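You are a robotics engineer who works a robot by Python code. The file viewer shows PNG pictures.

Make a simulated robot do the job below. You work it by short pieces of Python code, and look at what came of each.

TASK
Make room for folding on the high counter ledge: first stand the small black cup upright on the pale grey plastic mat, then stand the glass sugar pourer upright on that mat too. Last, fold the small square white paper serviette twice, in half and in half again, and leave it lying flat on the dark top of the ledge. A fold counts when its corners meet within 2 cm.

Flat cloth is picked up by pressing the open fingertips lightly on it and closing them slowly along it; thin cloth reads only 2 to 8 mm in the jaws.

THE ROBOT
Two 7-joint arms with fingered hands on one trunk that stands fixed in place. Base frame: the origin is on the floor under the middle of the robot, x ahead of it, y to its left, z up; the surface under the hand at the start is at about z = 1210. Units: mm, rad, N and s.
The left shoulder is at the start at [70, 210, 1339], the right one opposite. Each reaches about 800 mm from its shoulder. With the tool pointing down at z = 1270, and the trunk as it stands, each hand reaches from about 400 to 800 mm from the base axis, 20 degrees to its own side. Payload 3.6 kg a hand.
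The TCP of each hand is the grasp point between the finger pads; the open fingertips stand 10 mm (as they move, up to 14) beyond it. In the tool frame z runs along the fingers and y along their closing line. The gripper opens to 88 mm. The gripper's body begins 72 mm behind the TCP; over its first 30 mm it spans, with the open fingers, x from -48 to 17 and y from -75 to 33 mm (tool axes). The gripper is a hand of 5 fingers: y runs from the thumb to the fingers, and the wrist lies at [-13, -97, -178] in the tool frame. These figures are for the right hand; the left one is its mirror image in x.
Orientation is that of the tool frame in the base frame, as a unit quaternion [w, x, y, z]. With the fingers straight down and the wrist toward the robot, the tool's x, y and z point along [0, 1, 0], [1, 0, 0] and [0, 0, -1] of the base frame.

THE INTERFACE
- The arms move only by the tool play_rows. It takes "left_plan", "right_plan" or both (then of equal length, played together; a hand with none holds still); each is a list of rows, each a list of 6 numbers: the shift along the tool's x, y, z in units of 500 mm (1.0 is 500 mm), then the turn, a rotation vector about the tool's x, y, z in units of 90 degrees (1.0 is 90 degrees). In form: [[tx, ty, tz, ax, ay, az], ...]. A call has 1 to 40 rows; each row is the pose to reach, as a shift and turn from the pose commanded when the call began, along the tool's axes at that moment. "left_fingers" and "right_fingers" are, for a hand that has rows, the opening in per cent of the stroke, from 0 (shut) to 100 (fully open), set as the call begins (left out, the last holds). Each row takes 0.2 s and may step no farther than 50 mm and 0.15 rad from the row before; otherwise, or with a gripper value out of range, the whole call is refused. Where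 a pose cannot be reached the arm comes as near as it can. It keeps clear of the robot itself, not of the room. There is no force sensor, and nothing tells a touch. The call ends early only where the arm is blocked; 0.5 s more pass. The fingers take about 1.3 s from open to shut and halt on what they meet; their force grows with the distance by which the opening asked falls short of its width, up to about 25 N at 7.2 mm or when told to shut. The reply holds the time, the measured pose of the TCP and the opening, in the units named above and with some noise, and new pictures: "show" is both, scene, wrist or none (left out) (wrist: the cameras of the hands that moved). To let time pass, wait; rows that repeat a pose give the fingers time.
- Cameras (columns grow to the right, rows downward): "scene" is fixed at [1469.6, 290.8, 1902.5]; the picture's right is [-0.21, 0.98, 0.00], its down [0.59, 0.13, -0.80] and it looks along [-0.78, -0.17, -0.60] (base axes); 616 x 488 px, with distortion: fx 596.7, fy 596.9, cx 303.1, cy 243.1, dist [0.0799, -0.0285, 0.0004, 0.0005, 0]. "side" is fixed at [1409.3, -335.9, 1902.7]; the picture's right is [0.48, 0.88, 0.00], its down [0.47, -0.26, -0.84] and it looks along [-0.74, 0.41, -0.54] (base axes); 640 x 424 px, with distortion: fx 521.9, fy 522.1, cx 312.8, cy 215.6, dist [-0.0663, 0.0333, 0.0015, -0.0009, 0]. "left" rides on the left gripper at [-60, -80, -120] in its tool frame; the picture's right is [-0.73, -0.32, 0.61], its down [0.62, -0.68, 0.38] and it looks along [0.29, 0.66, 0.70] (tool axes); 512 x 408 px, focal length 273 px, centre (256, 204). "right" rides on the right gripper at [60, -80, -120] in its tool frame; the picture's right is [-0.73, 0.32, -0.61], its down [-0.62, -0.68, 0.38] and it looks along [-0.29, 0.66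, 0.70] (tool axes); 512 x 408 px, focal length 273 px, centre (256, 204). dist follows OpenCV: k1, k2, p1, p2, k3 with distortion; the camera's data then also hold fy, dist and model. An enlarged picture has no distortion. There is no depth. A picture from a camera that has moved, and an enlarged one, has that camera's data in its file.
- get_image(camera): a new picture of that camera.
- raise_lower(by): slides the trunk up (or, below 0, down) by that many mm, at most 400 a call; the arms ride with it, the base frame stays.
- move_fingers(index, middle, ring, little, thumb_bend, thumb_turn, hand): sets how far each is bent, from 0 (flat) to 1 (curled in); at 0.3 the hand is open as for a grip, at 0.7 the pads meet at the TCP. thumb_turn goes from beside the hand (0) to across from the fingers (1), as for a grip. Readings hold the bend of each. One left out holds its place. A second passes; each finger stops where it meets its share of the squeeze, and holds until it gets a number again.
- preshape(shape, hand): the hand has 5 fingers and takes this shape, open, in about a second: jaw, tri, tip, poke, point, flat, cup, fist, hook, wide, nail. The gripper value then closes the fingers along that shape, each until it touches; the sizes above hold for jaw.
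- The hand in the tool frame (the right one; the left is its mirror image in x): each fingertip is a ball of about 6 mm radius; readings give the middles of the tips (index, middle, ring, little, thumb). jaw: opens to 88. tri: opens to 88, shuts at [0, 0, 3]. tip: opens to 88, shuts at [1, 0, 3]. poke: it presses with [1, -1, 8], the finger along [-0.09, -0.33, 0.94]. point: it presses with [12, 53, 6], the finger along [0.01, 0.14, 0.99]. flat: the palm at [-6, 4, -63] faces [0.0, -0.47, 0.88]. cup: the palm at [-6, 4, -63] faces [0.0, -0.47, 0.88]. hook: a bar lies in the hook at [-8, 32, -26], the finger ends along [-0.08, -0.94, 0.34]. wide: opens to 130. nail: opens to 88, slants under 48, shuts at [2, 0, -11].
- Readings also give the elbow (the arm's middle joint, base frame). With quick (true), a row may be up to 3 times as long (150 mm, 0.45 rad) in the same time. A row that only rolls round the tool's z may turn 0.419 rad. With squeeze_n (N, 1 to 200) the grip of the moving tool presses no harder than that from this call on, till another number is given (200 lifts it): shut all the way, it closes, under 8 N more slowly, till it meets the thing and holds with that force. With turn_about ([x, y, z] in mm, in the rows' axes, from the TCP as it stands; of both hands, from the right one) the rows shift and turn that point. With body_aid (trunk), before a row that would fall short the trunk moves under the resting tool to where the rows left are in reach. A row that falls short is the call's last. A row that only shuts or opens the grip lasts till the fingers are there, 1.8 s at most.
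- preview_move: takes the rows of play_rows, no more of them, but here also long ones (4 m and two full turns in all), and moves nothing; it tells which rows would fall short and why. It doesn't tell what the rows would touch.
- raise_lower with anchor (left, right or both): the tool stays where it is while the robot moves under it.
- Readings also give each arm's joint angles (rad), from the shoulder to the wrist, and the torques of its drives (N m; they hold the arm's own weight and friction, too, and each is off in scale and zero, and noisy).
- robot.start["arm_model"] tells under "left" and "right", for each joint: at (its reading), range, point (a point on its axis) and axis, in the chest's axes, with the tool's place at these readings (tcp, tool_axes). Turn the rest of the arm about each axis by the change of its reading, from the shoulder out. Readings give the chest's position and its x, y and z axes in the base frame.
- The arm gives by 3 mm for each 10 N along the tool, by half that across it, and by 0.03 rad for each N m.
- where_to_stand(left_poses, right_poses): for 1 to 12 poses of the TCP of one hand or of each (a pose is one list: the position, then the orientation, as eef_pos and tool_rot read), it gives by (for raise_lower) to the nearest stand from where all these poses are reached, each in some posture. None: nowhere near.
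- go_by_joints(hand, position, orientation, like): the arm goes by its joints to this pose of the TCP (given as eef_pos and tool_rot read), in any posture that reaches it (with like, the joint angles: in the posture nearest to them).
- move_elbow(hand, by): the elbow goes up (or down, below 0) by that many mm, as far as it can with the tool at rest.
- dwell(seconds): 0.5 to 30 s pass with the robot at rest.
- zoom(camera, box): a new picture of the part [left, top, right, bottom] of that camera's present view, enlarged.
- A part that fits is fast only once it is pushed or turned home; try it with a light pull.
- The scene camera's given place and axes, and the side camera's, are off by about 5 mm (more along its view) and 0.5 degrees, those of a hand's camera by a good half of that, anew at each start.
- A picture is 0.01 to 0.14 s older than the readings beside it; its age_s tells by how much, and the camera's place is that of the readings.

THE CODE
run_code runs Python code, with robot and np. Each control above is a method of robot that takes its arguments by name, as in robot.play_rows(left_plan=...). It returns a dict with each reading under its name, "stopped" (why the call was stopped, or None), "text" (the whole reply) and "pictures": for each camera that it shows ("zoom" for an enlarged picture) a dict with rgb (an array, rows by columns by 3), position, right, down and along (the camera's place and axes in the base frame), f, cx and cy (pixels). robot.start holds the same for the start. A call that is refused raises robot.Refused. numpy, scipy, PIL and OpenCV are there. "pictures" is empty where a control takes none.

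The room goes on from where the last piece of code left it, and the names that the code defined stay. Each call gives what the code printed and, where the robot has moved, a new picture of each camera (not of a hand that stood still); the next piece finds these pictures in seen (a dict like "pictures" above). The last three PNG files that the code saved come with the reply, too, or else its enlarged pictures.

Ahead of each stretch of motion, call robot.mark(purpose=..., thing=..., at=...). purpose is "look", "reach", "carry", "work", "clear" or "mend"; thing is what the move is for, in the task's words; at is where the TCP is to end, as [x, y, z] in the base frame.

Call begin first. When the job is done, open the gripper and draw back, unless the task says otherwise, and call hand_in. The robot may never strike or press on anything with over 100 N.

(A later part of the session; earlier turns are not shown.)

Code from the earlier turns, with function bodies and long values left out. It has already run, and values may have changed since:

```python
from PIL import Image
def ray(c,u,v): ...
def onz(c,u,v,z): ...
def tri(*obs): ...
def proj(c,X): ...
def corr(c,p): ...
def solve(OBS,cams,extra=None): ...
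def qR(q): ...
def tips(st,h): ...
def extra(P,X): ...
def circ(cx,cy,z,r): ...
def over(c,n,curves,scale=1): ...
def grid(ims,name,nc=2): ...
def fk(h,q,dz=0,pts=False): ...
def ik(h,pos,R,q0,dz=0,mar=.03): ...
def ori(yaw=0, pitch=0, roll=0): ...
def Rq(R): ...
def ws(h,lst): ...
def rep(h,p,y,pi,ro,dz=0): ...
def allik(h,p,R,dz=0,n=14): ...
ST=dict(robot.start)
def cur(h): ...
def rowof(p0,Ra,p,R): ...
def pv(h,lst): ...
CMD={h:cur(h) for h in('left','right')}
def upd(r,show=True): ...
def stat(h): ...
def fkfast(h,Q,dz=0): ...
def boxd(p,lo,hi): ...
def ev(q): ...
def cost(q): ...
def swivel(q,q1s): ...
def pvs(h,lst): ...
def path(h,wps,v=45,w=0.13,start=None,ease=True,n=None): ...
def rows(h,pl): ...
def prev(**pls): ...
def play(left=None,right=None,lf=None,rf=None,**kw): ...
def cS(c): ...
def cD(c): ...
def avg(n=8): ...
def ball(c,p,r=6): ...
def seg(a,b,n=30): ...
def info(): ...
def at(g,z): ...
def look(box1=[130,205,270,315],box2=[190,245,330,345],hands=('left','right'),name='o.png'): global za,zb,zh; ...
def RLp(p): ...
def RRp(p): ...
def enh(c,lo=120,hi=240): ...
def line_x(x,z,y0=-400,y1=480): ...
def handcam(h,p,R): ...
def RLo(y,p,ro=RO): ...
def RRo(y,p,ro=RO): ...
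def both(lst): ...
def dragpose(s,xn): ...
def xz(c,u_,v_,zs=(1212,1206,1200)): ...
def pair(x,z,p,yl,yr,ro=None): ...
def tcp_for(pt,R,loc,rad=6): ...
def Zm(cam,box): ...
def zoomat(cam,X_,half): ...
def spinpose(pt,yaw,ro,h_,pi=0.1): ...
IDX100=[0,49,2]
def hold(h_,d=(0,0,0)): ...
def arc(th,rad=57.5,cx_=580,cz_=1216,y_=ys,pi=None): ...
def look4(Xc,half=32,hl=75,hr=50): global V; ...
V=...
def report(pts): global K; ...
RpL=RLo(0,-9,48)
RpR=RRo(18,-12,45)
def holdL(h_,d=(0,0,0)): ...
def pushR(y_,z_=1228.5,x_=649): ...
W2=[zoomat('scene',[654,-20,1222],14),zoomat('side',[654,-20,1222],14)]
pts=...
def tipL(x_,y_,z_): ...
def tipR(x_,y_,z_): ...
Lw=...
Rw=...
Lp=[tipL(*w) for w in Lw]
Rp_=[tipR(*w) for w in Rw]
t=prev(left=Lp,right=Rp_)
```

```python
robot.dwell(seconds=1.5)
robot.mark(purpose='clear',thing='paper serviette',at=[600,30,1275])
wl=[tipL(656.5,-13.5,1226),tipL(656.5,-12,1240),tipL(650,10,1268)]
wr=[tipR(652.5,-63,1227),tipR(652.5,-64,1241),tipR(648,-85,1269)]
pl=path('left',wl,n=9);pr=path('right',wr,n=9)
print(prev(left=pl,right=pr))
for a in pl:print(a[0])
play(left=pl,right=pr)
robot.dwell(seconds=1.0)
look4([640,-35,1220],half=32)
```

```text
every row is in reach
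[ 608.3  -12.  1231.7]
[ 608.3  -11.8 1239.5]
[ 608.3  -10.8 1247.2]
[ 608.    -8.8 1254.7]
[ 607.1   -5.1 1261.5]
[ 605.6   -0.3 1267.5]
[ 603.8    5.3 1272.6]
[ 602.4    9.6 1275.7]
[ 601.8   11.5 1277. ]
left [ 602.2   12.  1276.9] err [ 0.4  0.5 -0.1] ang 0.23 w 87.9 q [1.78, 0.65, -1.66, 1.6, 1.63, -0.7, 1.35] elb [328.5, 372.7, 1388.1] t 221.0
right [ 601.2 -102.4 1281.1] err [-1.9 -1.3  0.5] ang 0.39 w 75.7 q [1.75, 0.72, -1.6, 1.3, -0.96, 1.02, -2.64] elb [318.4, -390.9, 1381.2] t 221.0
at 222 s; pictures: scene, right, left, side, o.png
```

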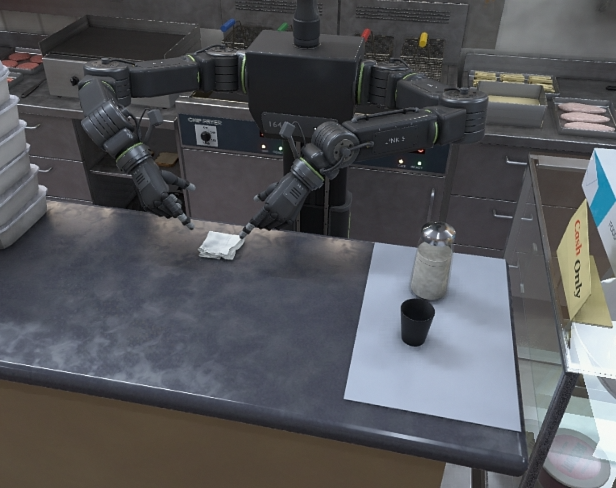

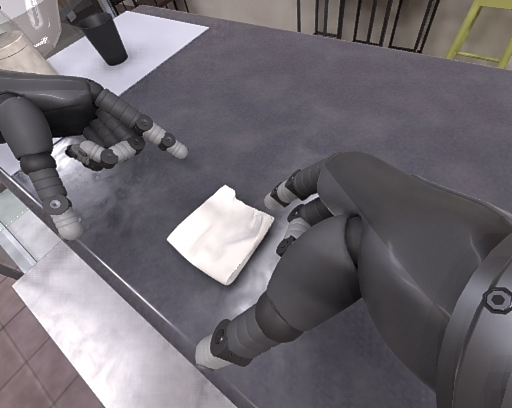

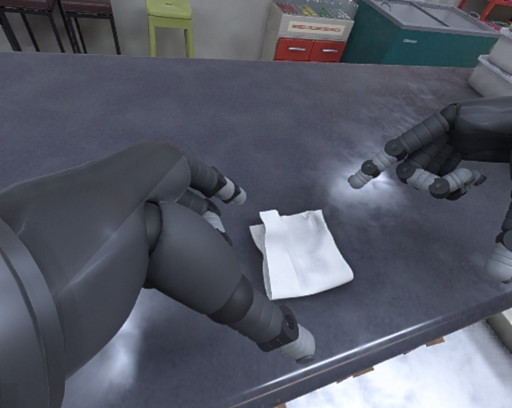

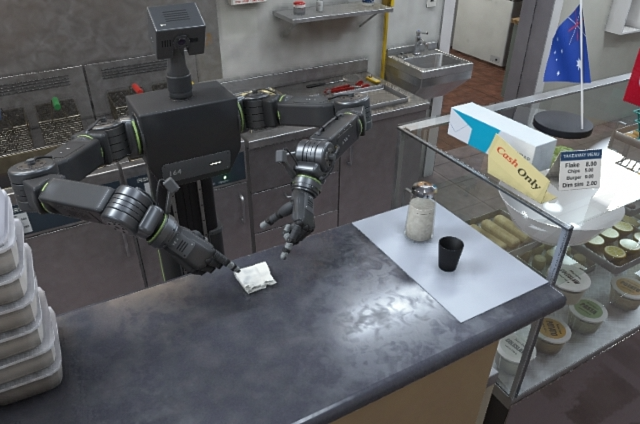

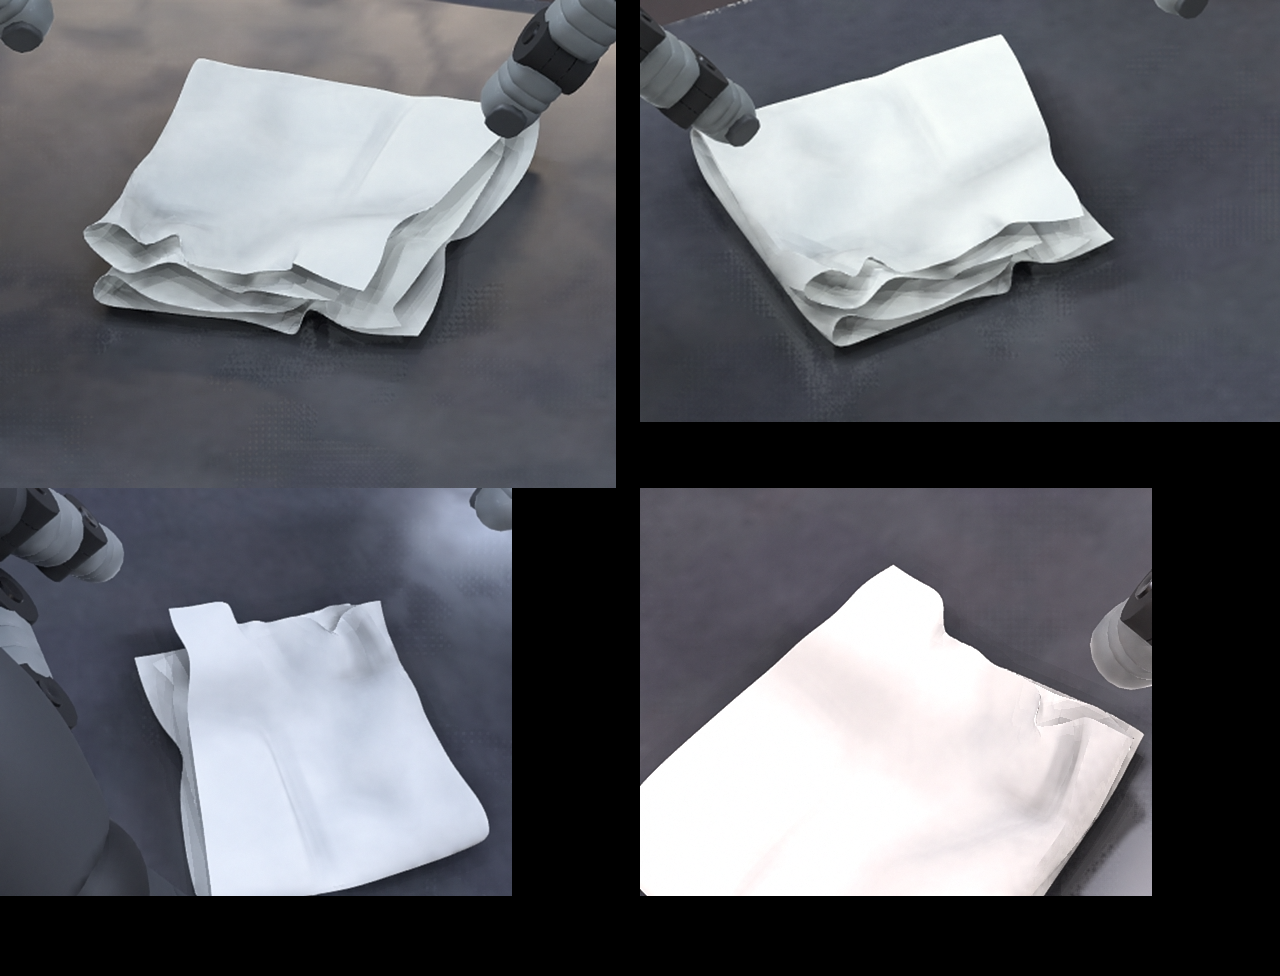

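```python
W2=[zoomat('scene',[654,-20,1222],14),zoomat('side',[654,-20,1222],14),zoomat('left',[654,-20,1222],36),zoomat('right',[654,-20,1222],30)]
grid([Image.fromarray(c['rgb']) for c in W2],'o.png')
```

```text
at 225 s; pictures: o.png
```

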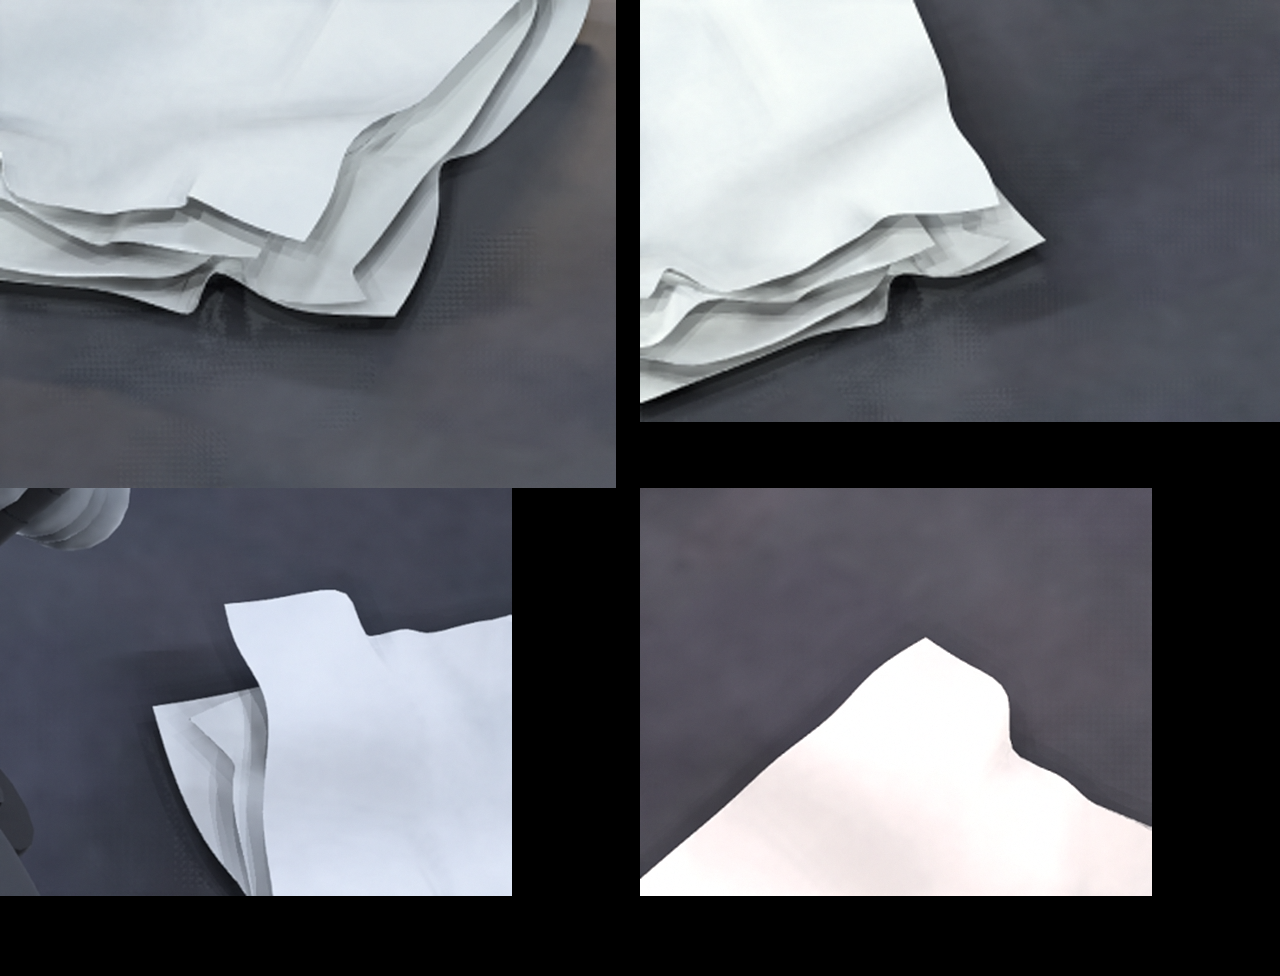

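```python
a,b,c,d=W2
pts={'L1':[(a,396,316),(b,1046-640,240),(c,153,707-488)],
'L2':[(a,366,301),(b,1010-640,241),(c,190,720-488)],
'L3':[(a,259,258),(b,935-640,246)],
'L4':[(a,305,241),(b,998-640,205),(c,225,604-488),(d,926-640,638-488)],
'fF':[(V[0],95,295),(V[1],836-640,341)],
'nF':[(V[0],84,232),(V[1],803-640,287)]}
report(pts)
```

```text
L1 (array([ 657.1,   -9.3, 1215.8]), [0.0, 0.0]) (array([ 657.9,   -9.2, 1216.5]), [0.2, 0.4, 0.3])
L2 (array([ 655. ,  -13.6, 1215.7]), [0.0, 0.0]) (array([ 655.5,  -13.4, 1216.1]), [0.0, 0.4, 0.4])
L3 (array([ 657.2,  -25.4, 1221.5]), [0.1, 0.1]) 
L4 (array([ 661.5,  -17.9, 1228.7]), [0.1, 0.1]) (array([ 661.3,  -18.3, 1227.8]), [0.6, 0.8, 2.4, 2.9])
fF (array([ 661. ,  -72.6, 1217.8]), [0.0, 0.0]) 
nF (array([ 654.3,  -76.1, 1227.9]), [0.4, 0.4]) 
L1 L2 4.8 4.8
L1 L3 17.1 16.1
L1 L4 16.1 9.7
L2 L3 13.3 12.0
L2 L4 15.2 7.9
L3 L4 11.3 8.7
fold corners 12.595199900023417
at 225 s; pictures: none, as the robot has not moved
```

```python
print('ridge',tri((a,190,196),(b,885-640,217)))
print('peak',tri((V[0],178,235),(V[1],873-640,258)))
print('near R',tri((V[0],201,59),(V[1],695-640,130)))
print('near L',tri((V[0],530,103),(V[1],1001-640,35)))
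print('left edge kink',tri((a,350,150),(b,948-640,105)))
W3=[zoomat('scene',[625,-40,1222],24),zoomat('side',[625,-40,1222],24),zoomat('left',[625,-40,1222],70),zoomat('right',[625,-40,1222],70)]
grid([Image.fromarray(c['rgb']) for c in W3],'o.png')
```

```text
ridge (array([ 658.2,  -32.6, 1230.1]), [0.1, 0.1])
peak (array([ 649.5,  -59.2, 1225.7]), [0.2, 0.2])
near R (array([ 591.6,  -75. , 1224. ]), [0.3, 0.3])
near L (array([ 593.6,   -5.8, 1225.1]), [0.7, 0.7])
left edge kink (array([ 645.4,  -17.1, 1231.8]), [1.5, 1.5])
at 227 s; pictures: o.png
```

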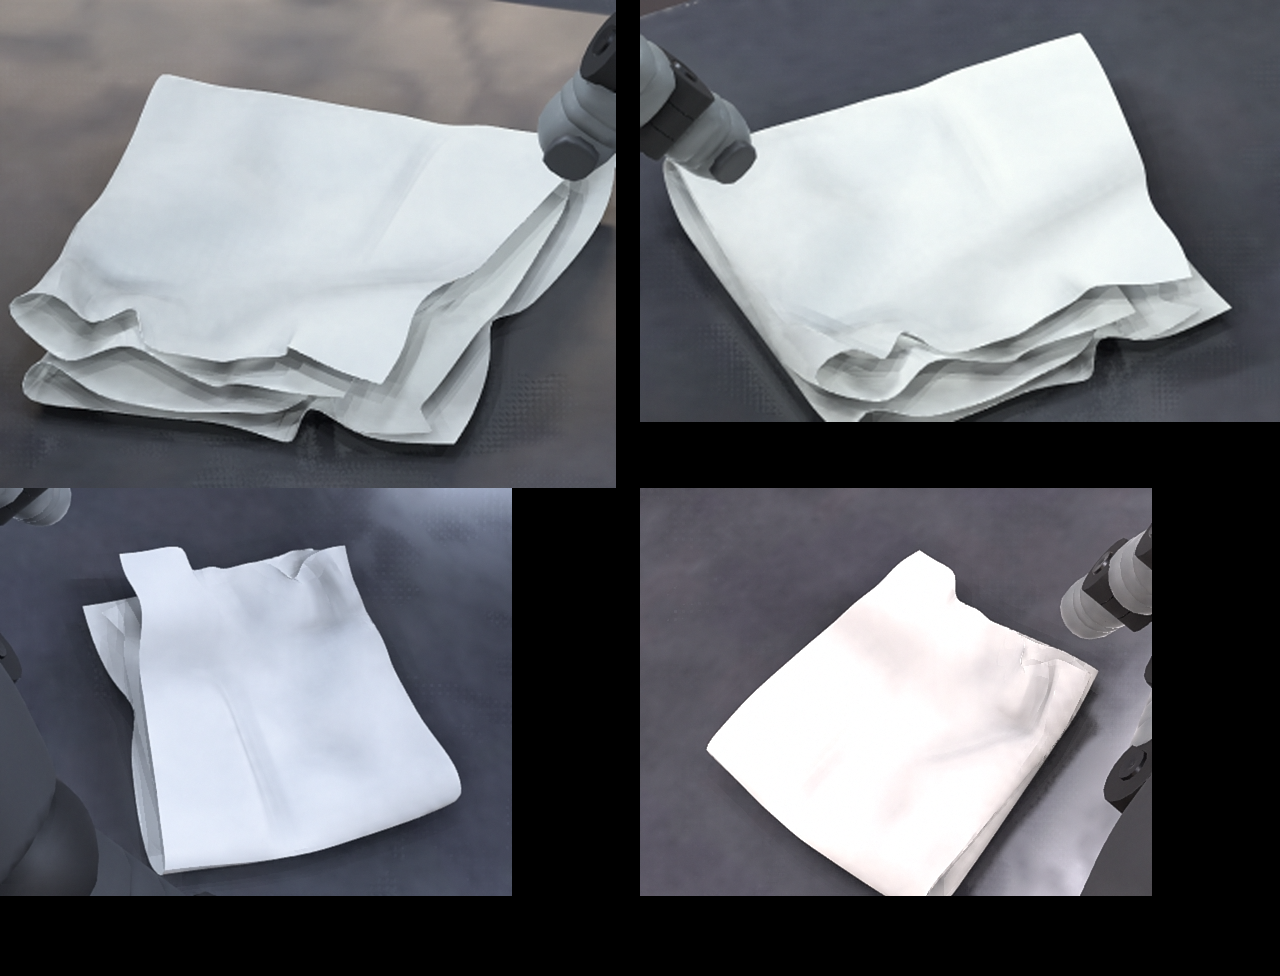

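```python
from PIL import ImageDraw
# trace the top layer's left edge in the scene zoom, find height by match with side & left outlines
a3,b3,c3,d3=W3
edge=[(376,383),(395,362),(408,338),(417,308),(432,289),(470,273),(500,240),(540,203)]
ims=[Image.fromarray(c['rgb']).copy() for c in W3]
cols={1222:'blue',1226:'green',1230:'orange',1234:'red'}
for z,col in cols.items():
    for u,v in edge:
        X=onz(a3,u,v,z)
        for im,c_ in zip(ims[1:],W3[1:]):
            uu,vv=proj(c_,X)[0];ImageDraw.Draw(im).ellipse([uu-2,vv-2,uu+2,vv+2],fill=col)
grid(ims,'o.png')
```

```text
at 227 s; pictures: o.png
```

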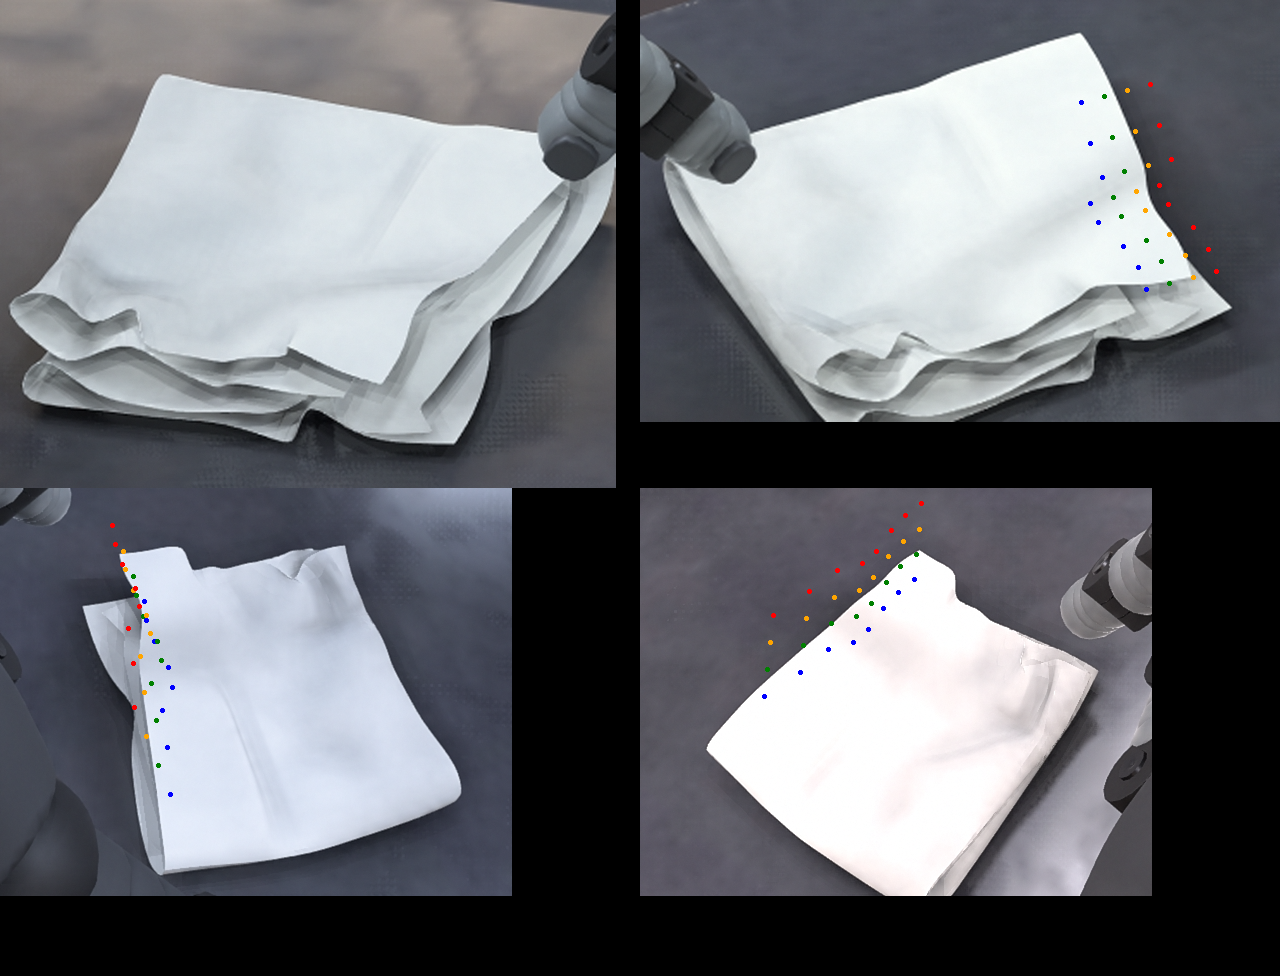

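```python
robot.mark(purpose='clear',thing='paper serviette',at=[545,75,1360])
wl=[(np.array([545,75,1360.]),CMD['left'][1])]
wr=[(np.array([545,-150,1360.]),CMD['right'][1])]
pl=path('left',wl,n=7);pr=path('right',wr,n=7)
s=prev(left=pl,right=pr);print(s)
if s.startswith('every'):
    play(left=pl,right=pr,lf=100,rf=100)
    W4=[zoomat('scene',[630,-40,1222],26),zoomat('side',[630,-40,1222],26),zoomat('scene',[720,340,1260],110),zoomat('side',[720,340,1260],100)]
    grid([Image.fromarray(c['rgb']) for c in W4],'o.png')
```

```text
every row is in reach
left [ 544.3   76.4 1360.4] err [-0.7  1.4  0.4] ang 0.23 w 87.9 q [1.94, 0.88, -1.58, 1.79, 1.78, -0.89, 1.32] elb [275.2, 426.9, 1414.2] t 229.0
right [ 544.4 -153.2 1360.6] err [-0.6 -3.2  0.6] ang 0.09 w 75.7 q [1.89, 0.91, -1.54, 1.48, -0.94, 1.18, -2.53] elb [270.6, -433.7, 1402.9] t 229.0
at 229 s; pictures: scene, right, left, side, o.png
```

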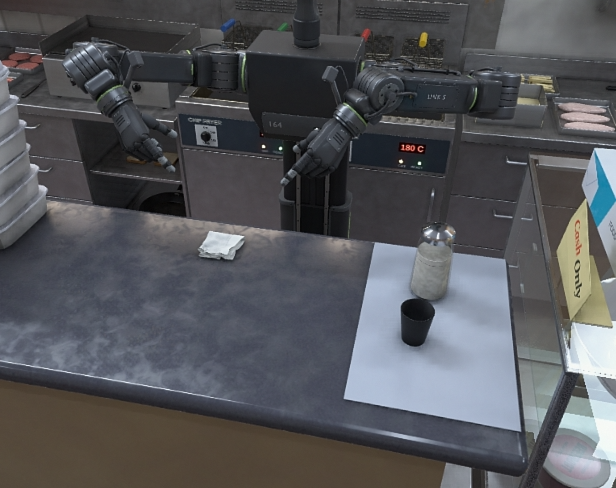

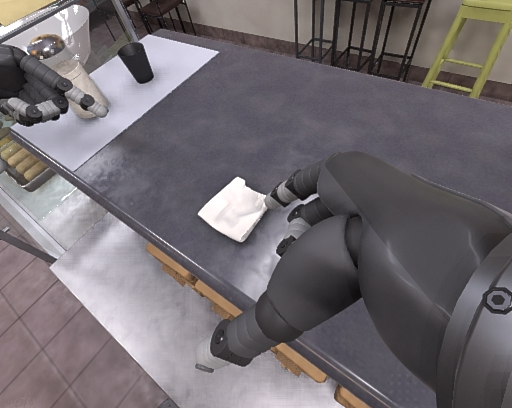

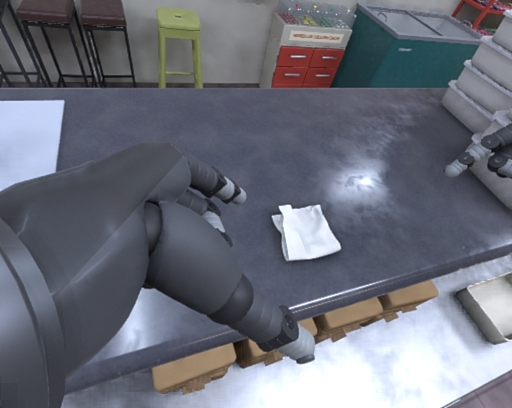

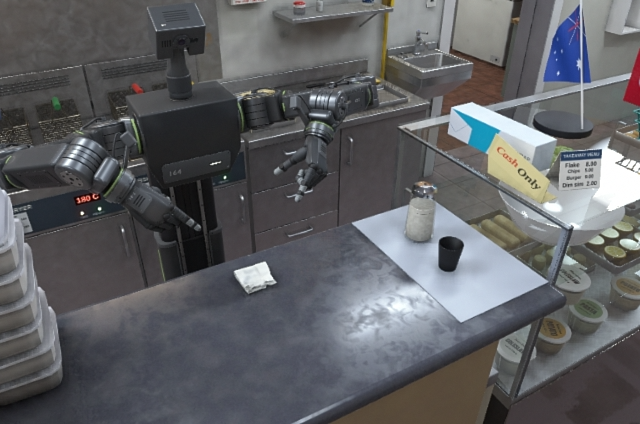

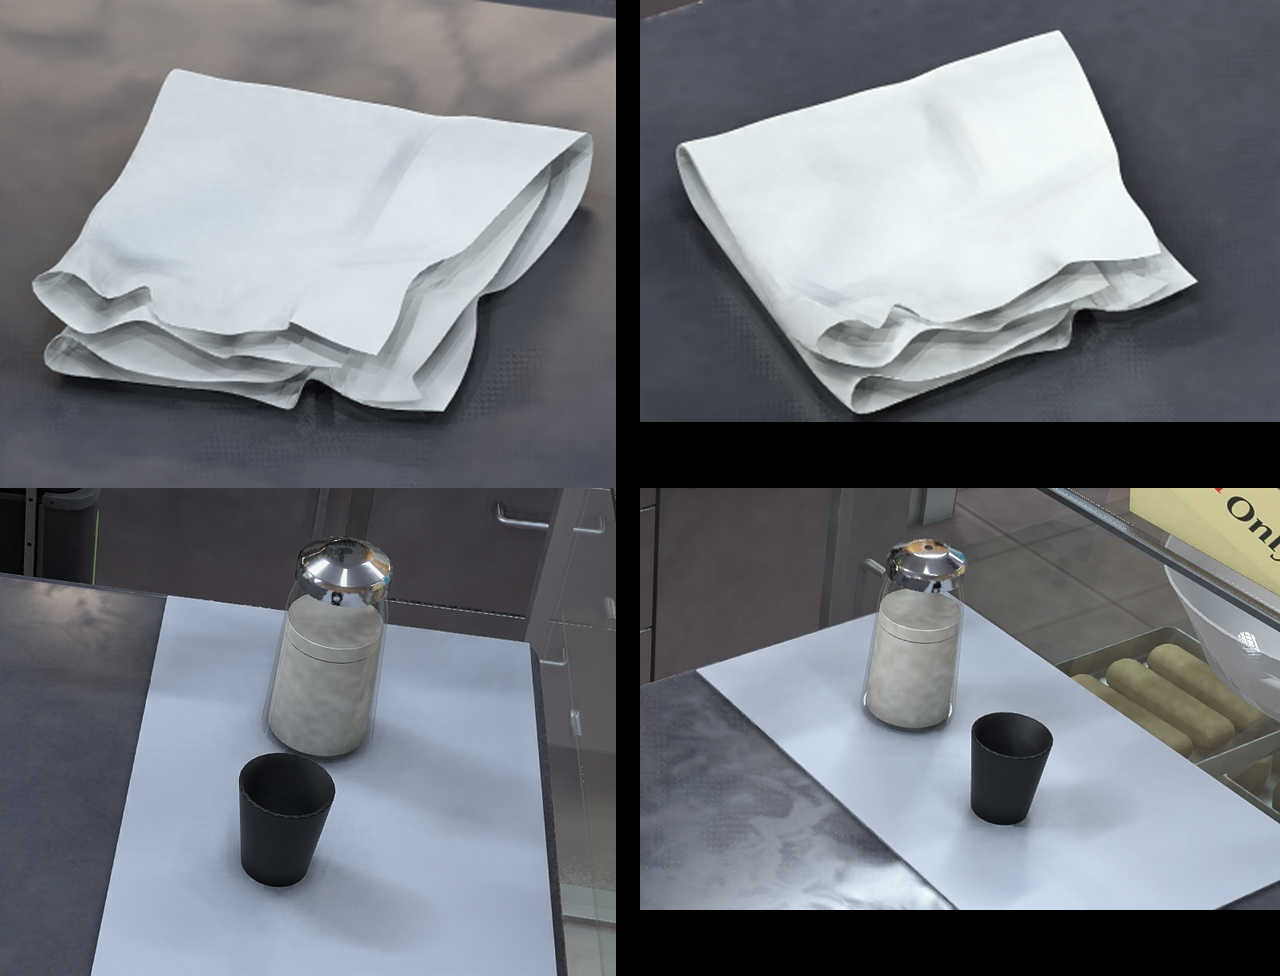

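```python
for k,v in ST.items():
    if any(s in k for s in('finger','tip','bend','width','shape')):print(k,v)
a,b=W4[:2]
pts={'L1':[(a,444,411),(b,1197-640,282)],
'L2':[(a,421,400),(b,1168-640,283)],
'L3':[(a,340,367),(b,1108-640,287)],
'L4':[(a,375,354),(b,1160-640,254)],
'fF':[(a,46,362),(b,853-640,408)],
'nF':[(a,33,284),(b,816-640,345)]}
report(pts)
p,_=cur('right')
Z5=[zoomat('scene',p,50),zoomat('side',p,50)]
grid([Image.fromarray(c['rgb']) for c in Z5],'o.png')
```

```text
left_width 87.9
left_shape tip
left_bend [0.3, 0.93, 0.95, 0.96, 0.33, 0.97]
left_fingertips [[0.4, 49.5, 1.8], [7.2, -2.6, -40.2], [21.1, -5.8, -46.1], [31.3, -6.9, -51.2], [-0.2, -51.0, 1.1]]
right_width 75.7
right_shape tip
right_bend [0.31, 0.93, 0.95, 0.96, 0.35, 0.98]
right_fingertips [[-0.2, 49.9, 0.7], [-6.8, -3.3, -39.6], [-20.7, -5.9, -46.5], [-30.6, -7.0, -51.5], [0.0, -50.7, 0.6]]
L1 (array([ 657.2,   -9.4, 1215.8]), [0.0, 0.0]) 
L2 (array([ 655.1,  -13.7, 1215.7]), [0.1, 0.1]) 
L3 (array([ 657.5,  -25.7, 1221.8]), [0.1, 0.1]) 
L4 (array([ 662.1,  -18. , 1229.1]), [0.1, 0.1]) 
fF (array([ 660.6,  -72.9, 1217.3]), [0.1, 0.1]) 
nF (array([ 654.7,  -76.1, 1227.6]), [0.1, 0.1]) 
L1 L2 4.8 4.8
L1 L3 17.4 16.3
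L1 L4 16.7 9.9
L2 L3 13.6 12.2
L2 L4 15.8 8.2
L3 L4 11.6 9.0
fold corners 12.323430611102426
at 231 s; pictures: o.png
```

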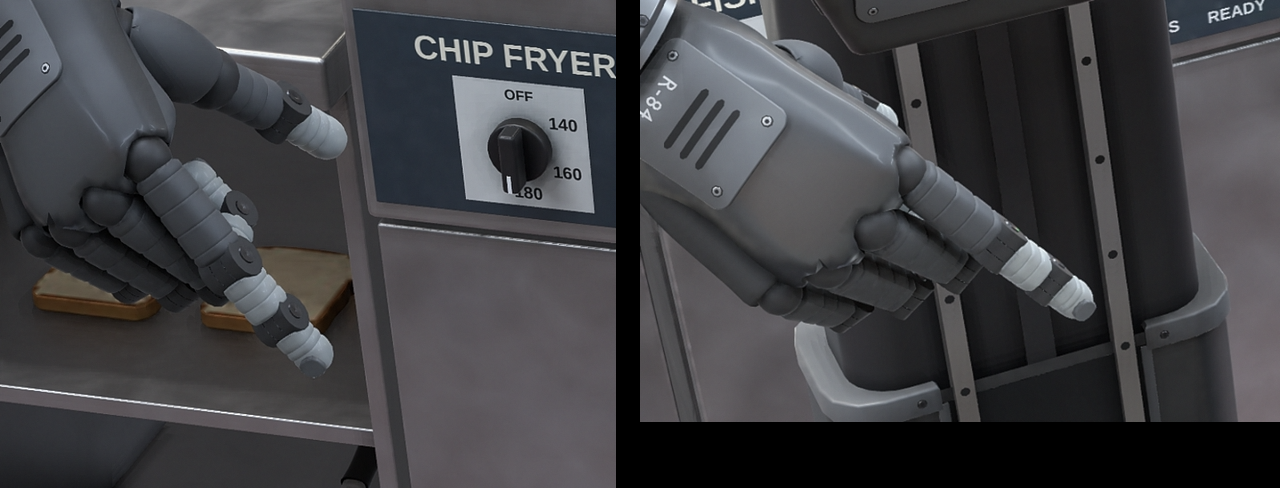

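```python
A0=[zoomat('scene',[654,-20,1222],14),zoomat('side',[654,-20,1222],14)]
robot.dwell(seconds=8)
A1=[zoomat('scene',[654,-20,1222],14),zoomat('side',[654,-20,1222],14)]
grid([Image.fromarray(c['rgb']) for c in A0+A1],'o.png')
```

```text
at 242 s; pictures: scene, side, o.png
```

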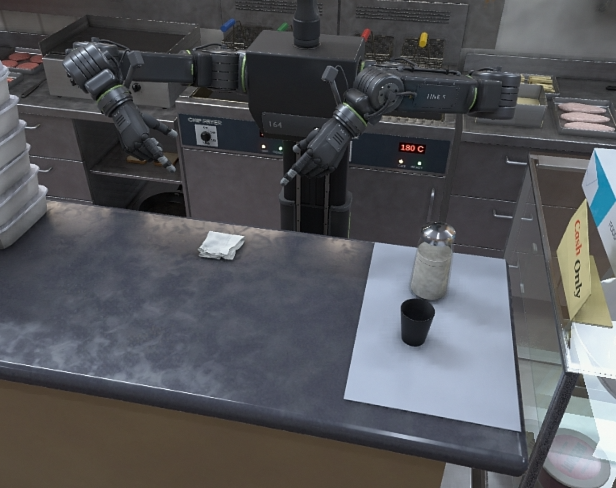

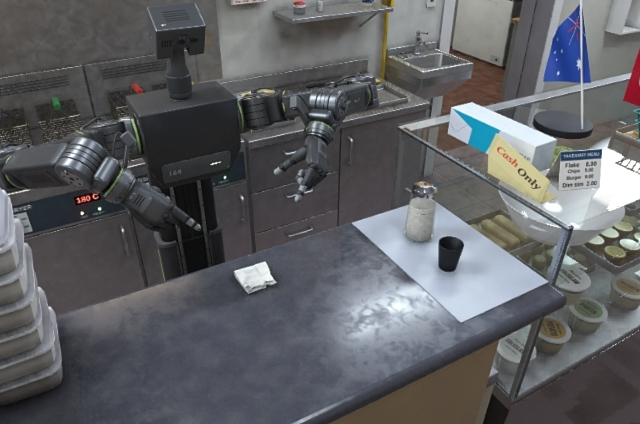

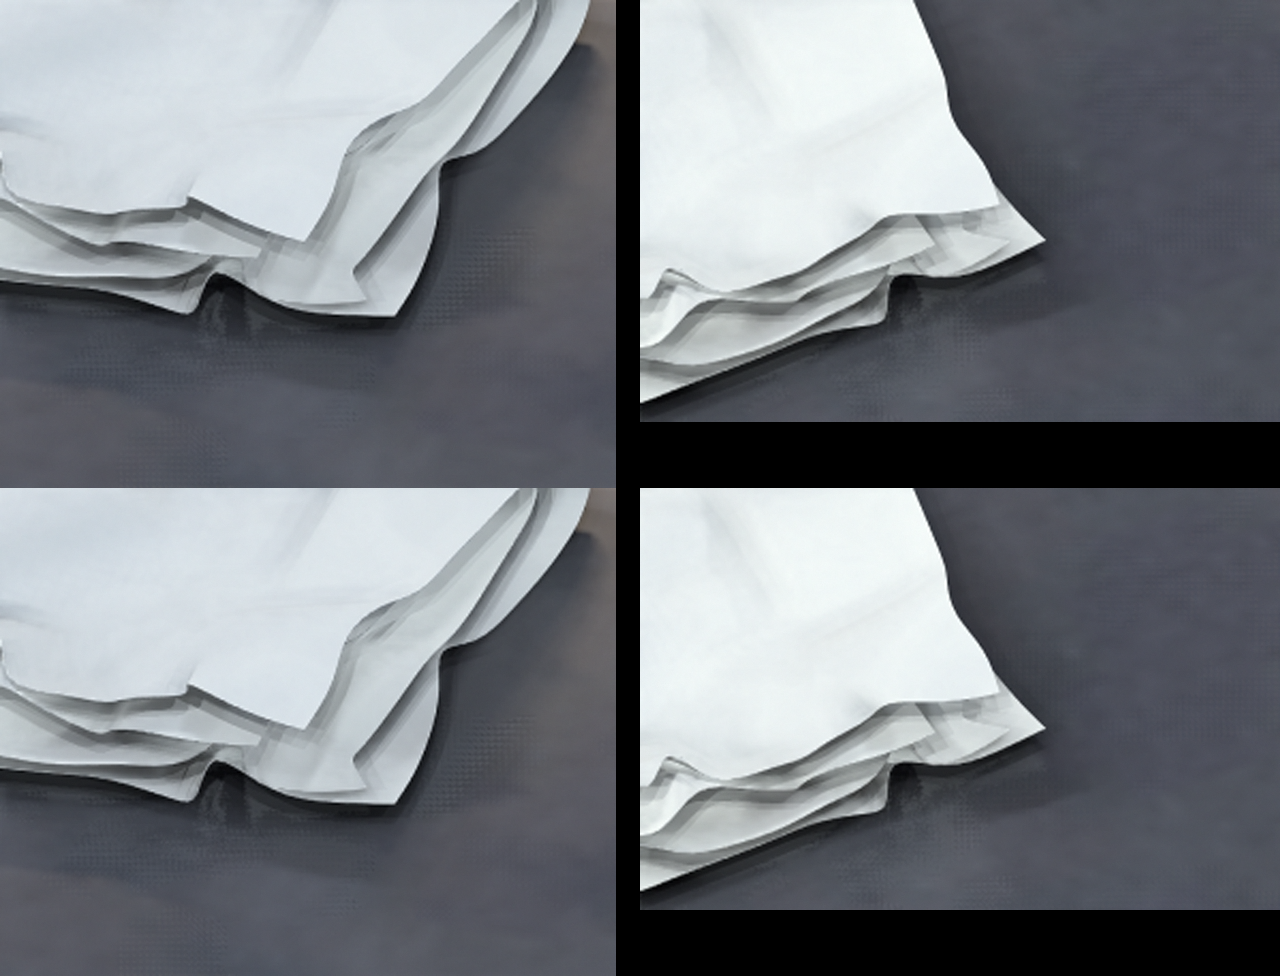

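Request:
hand_in()

```text
Handed in.
```

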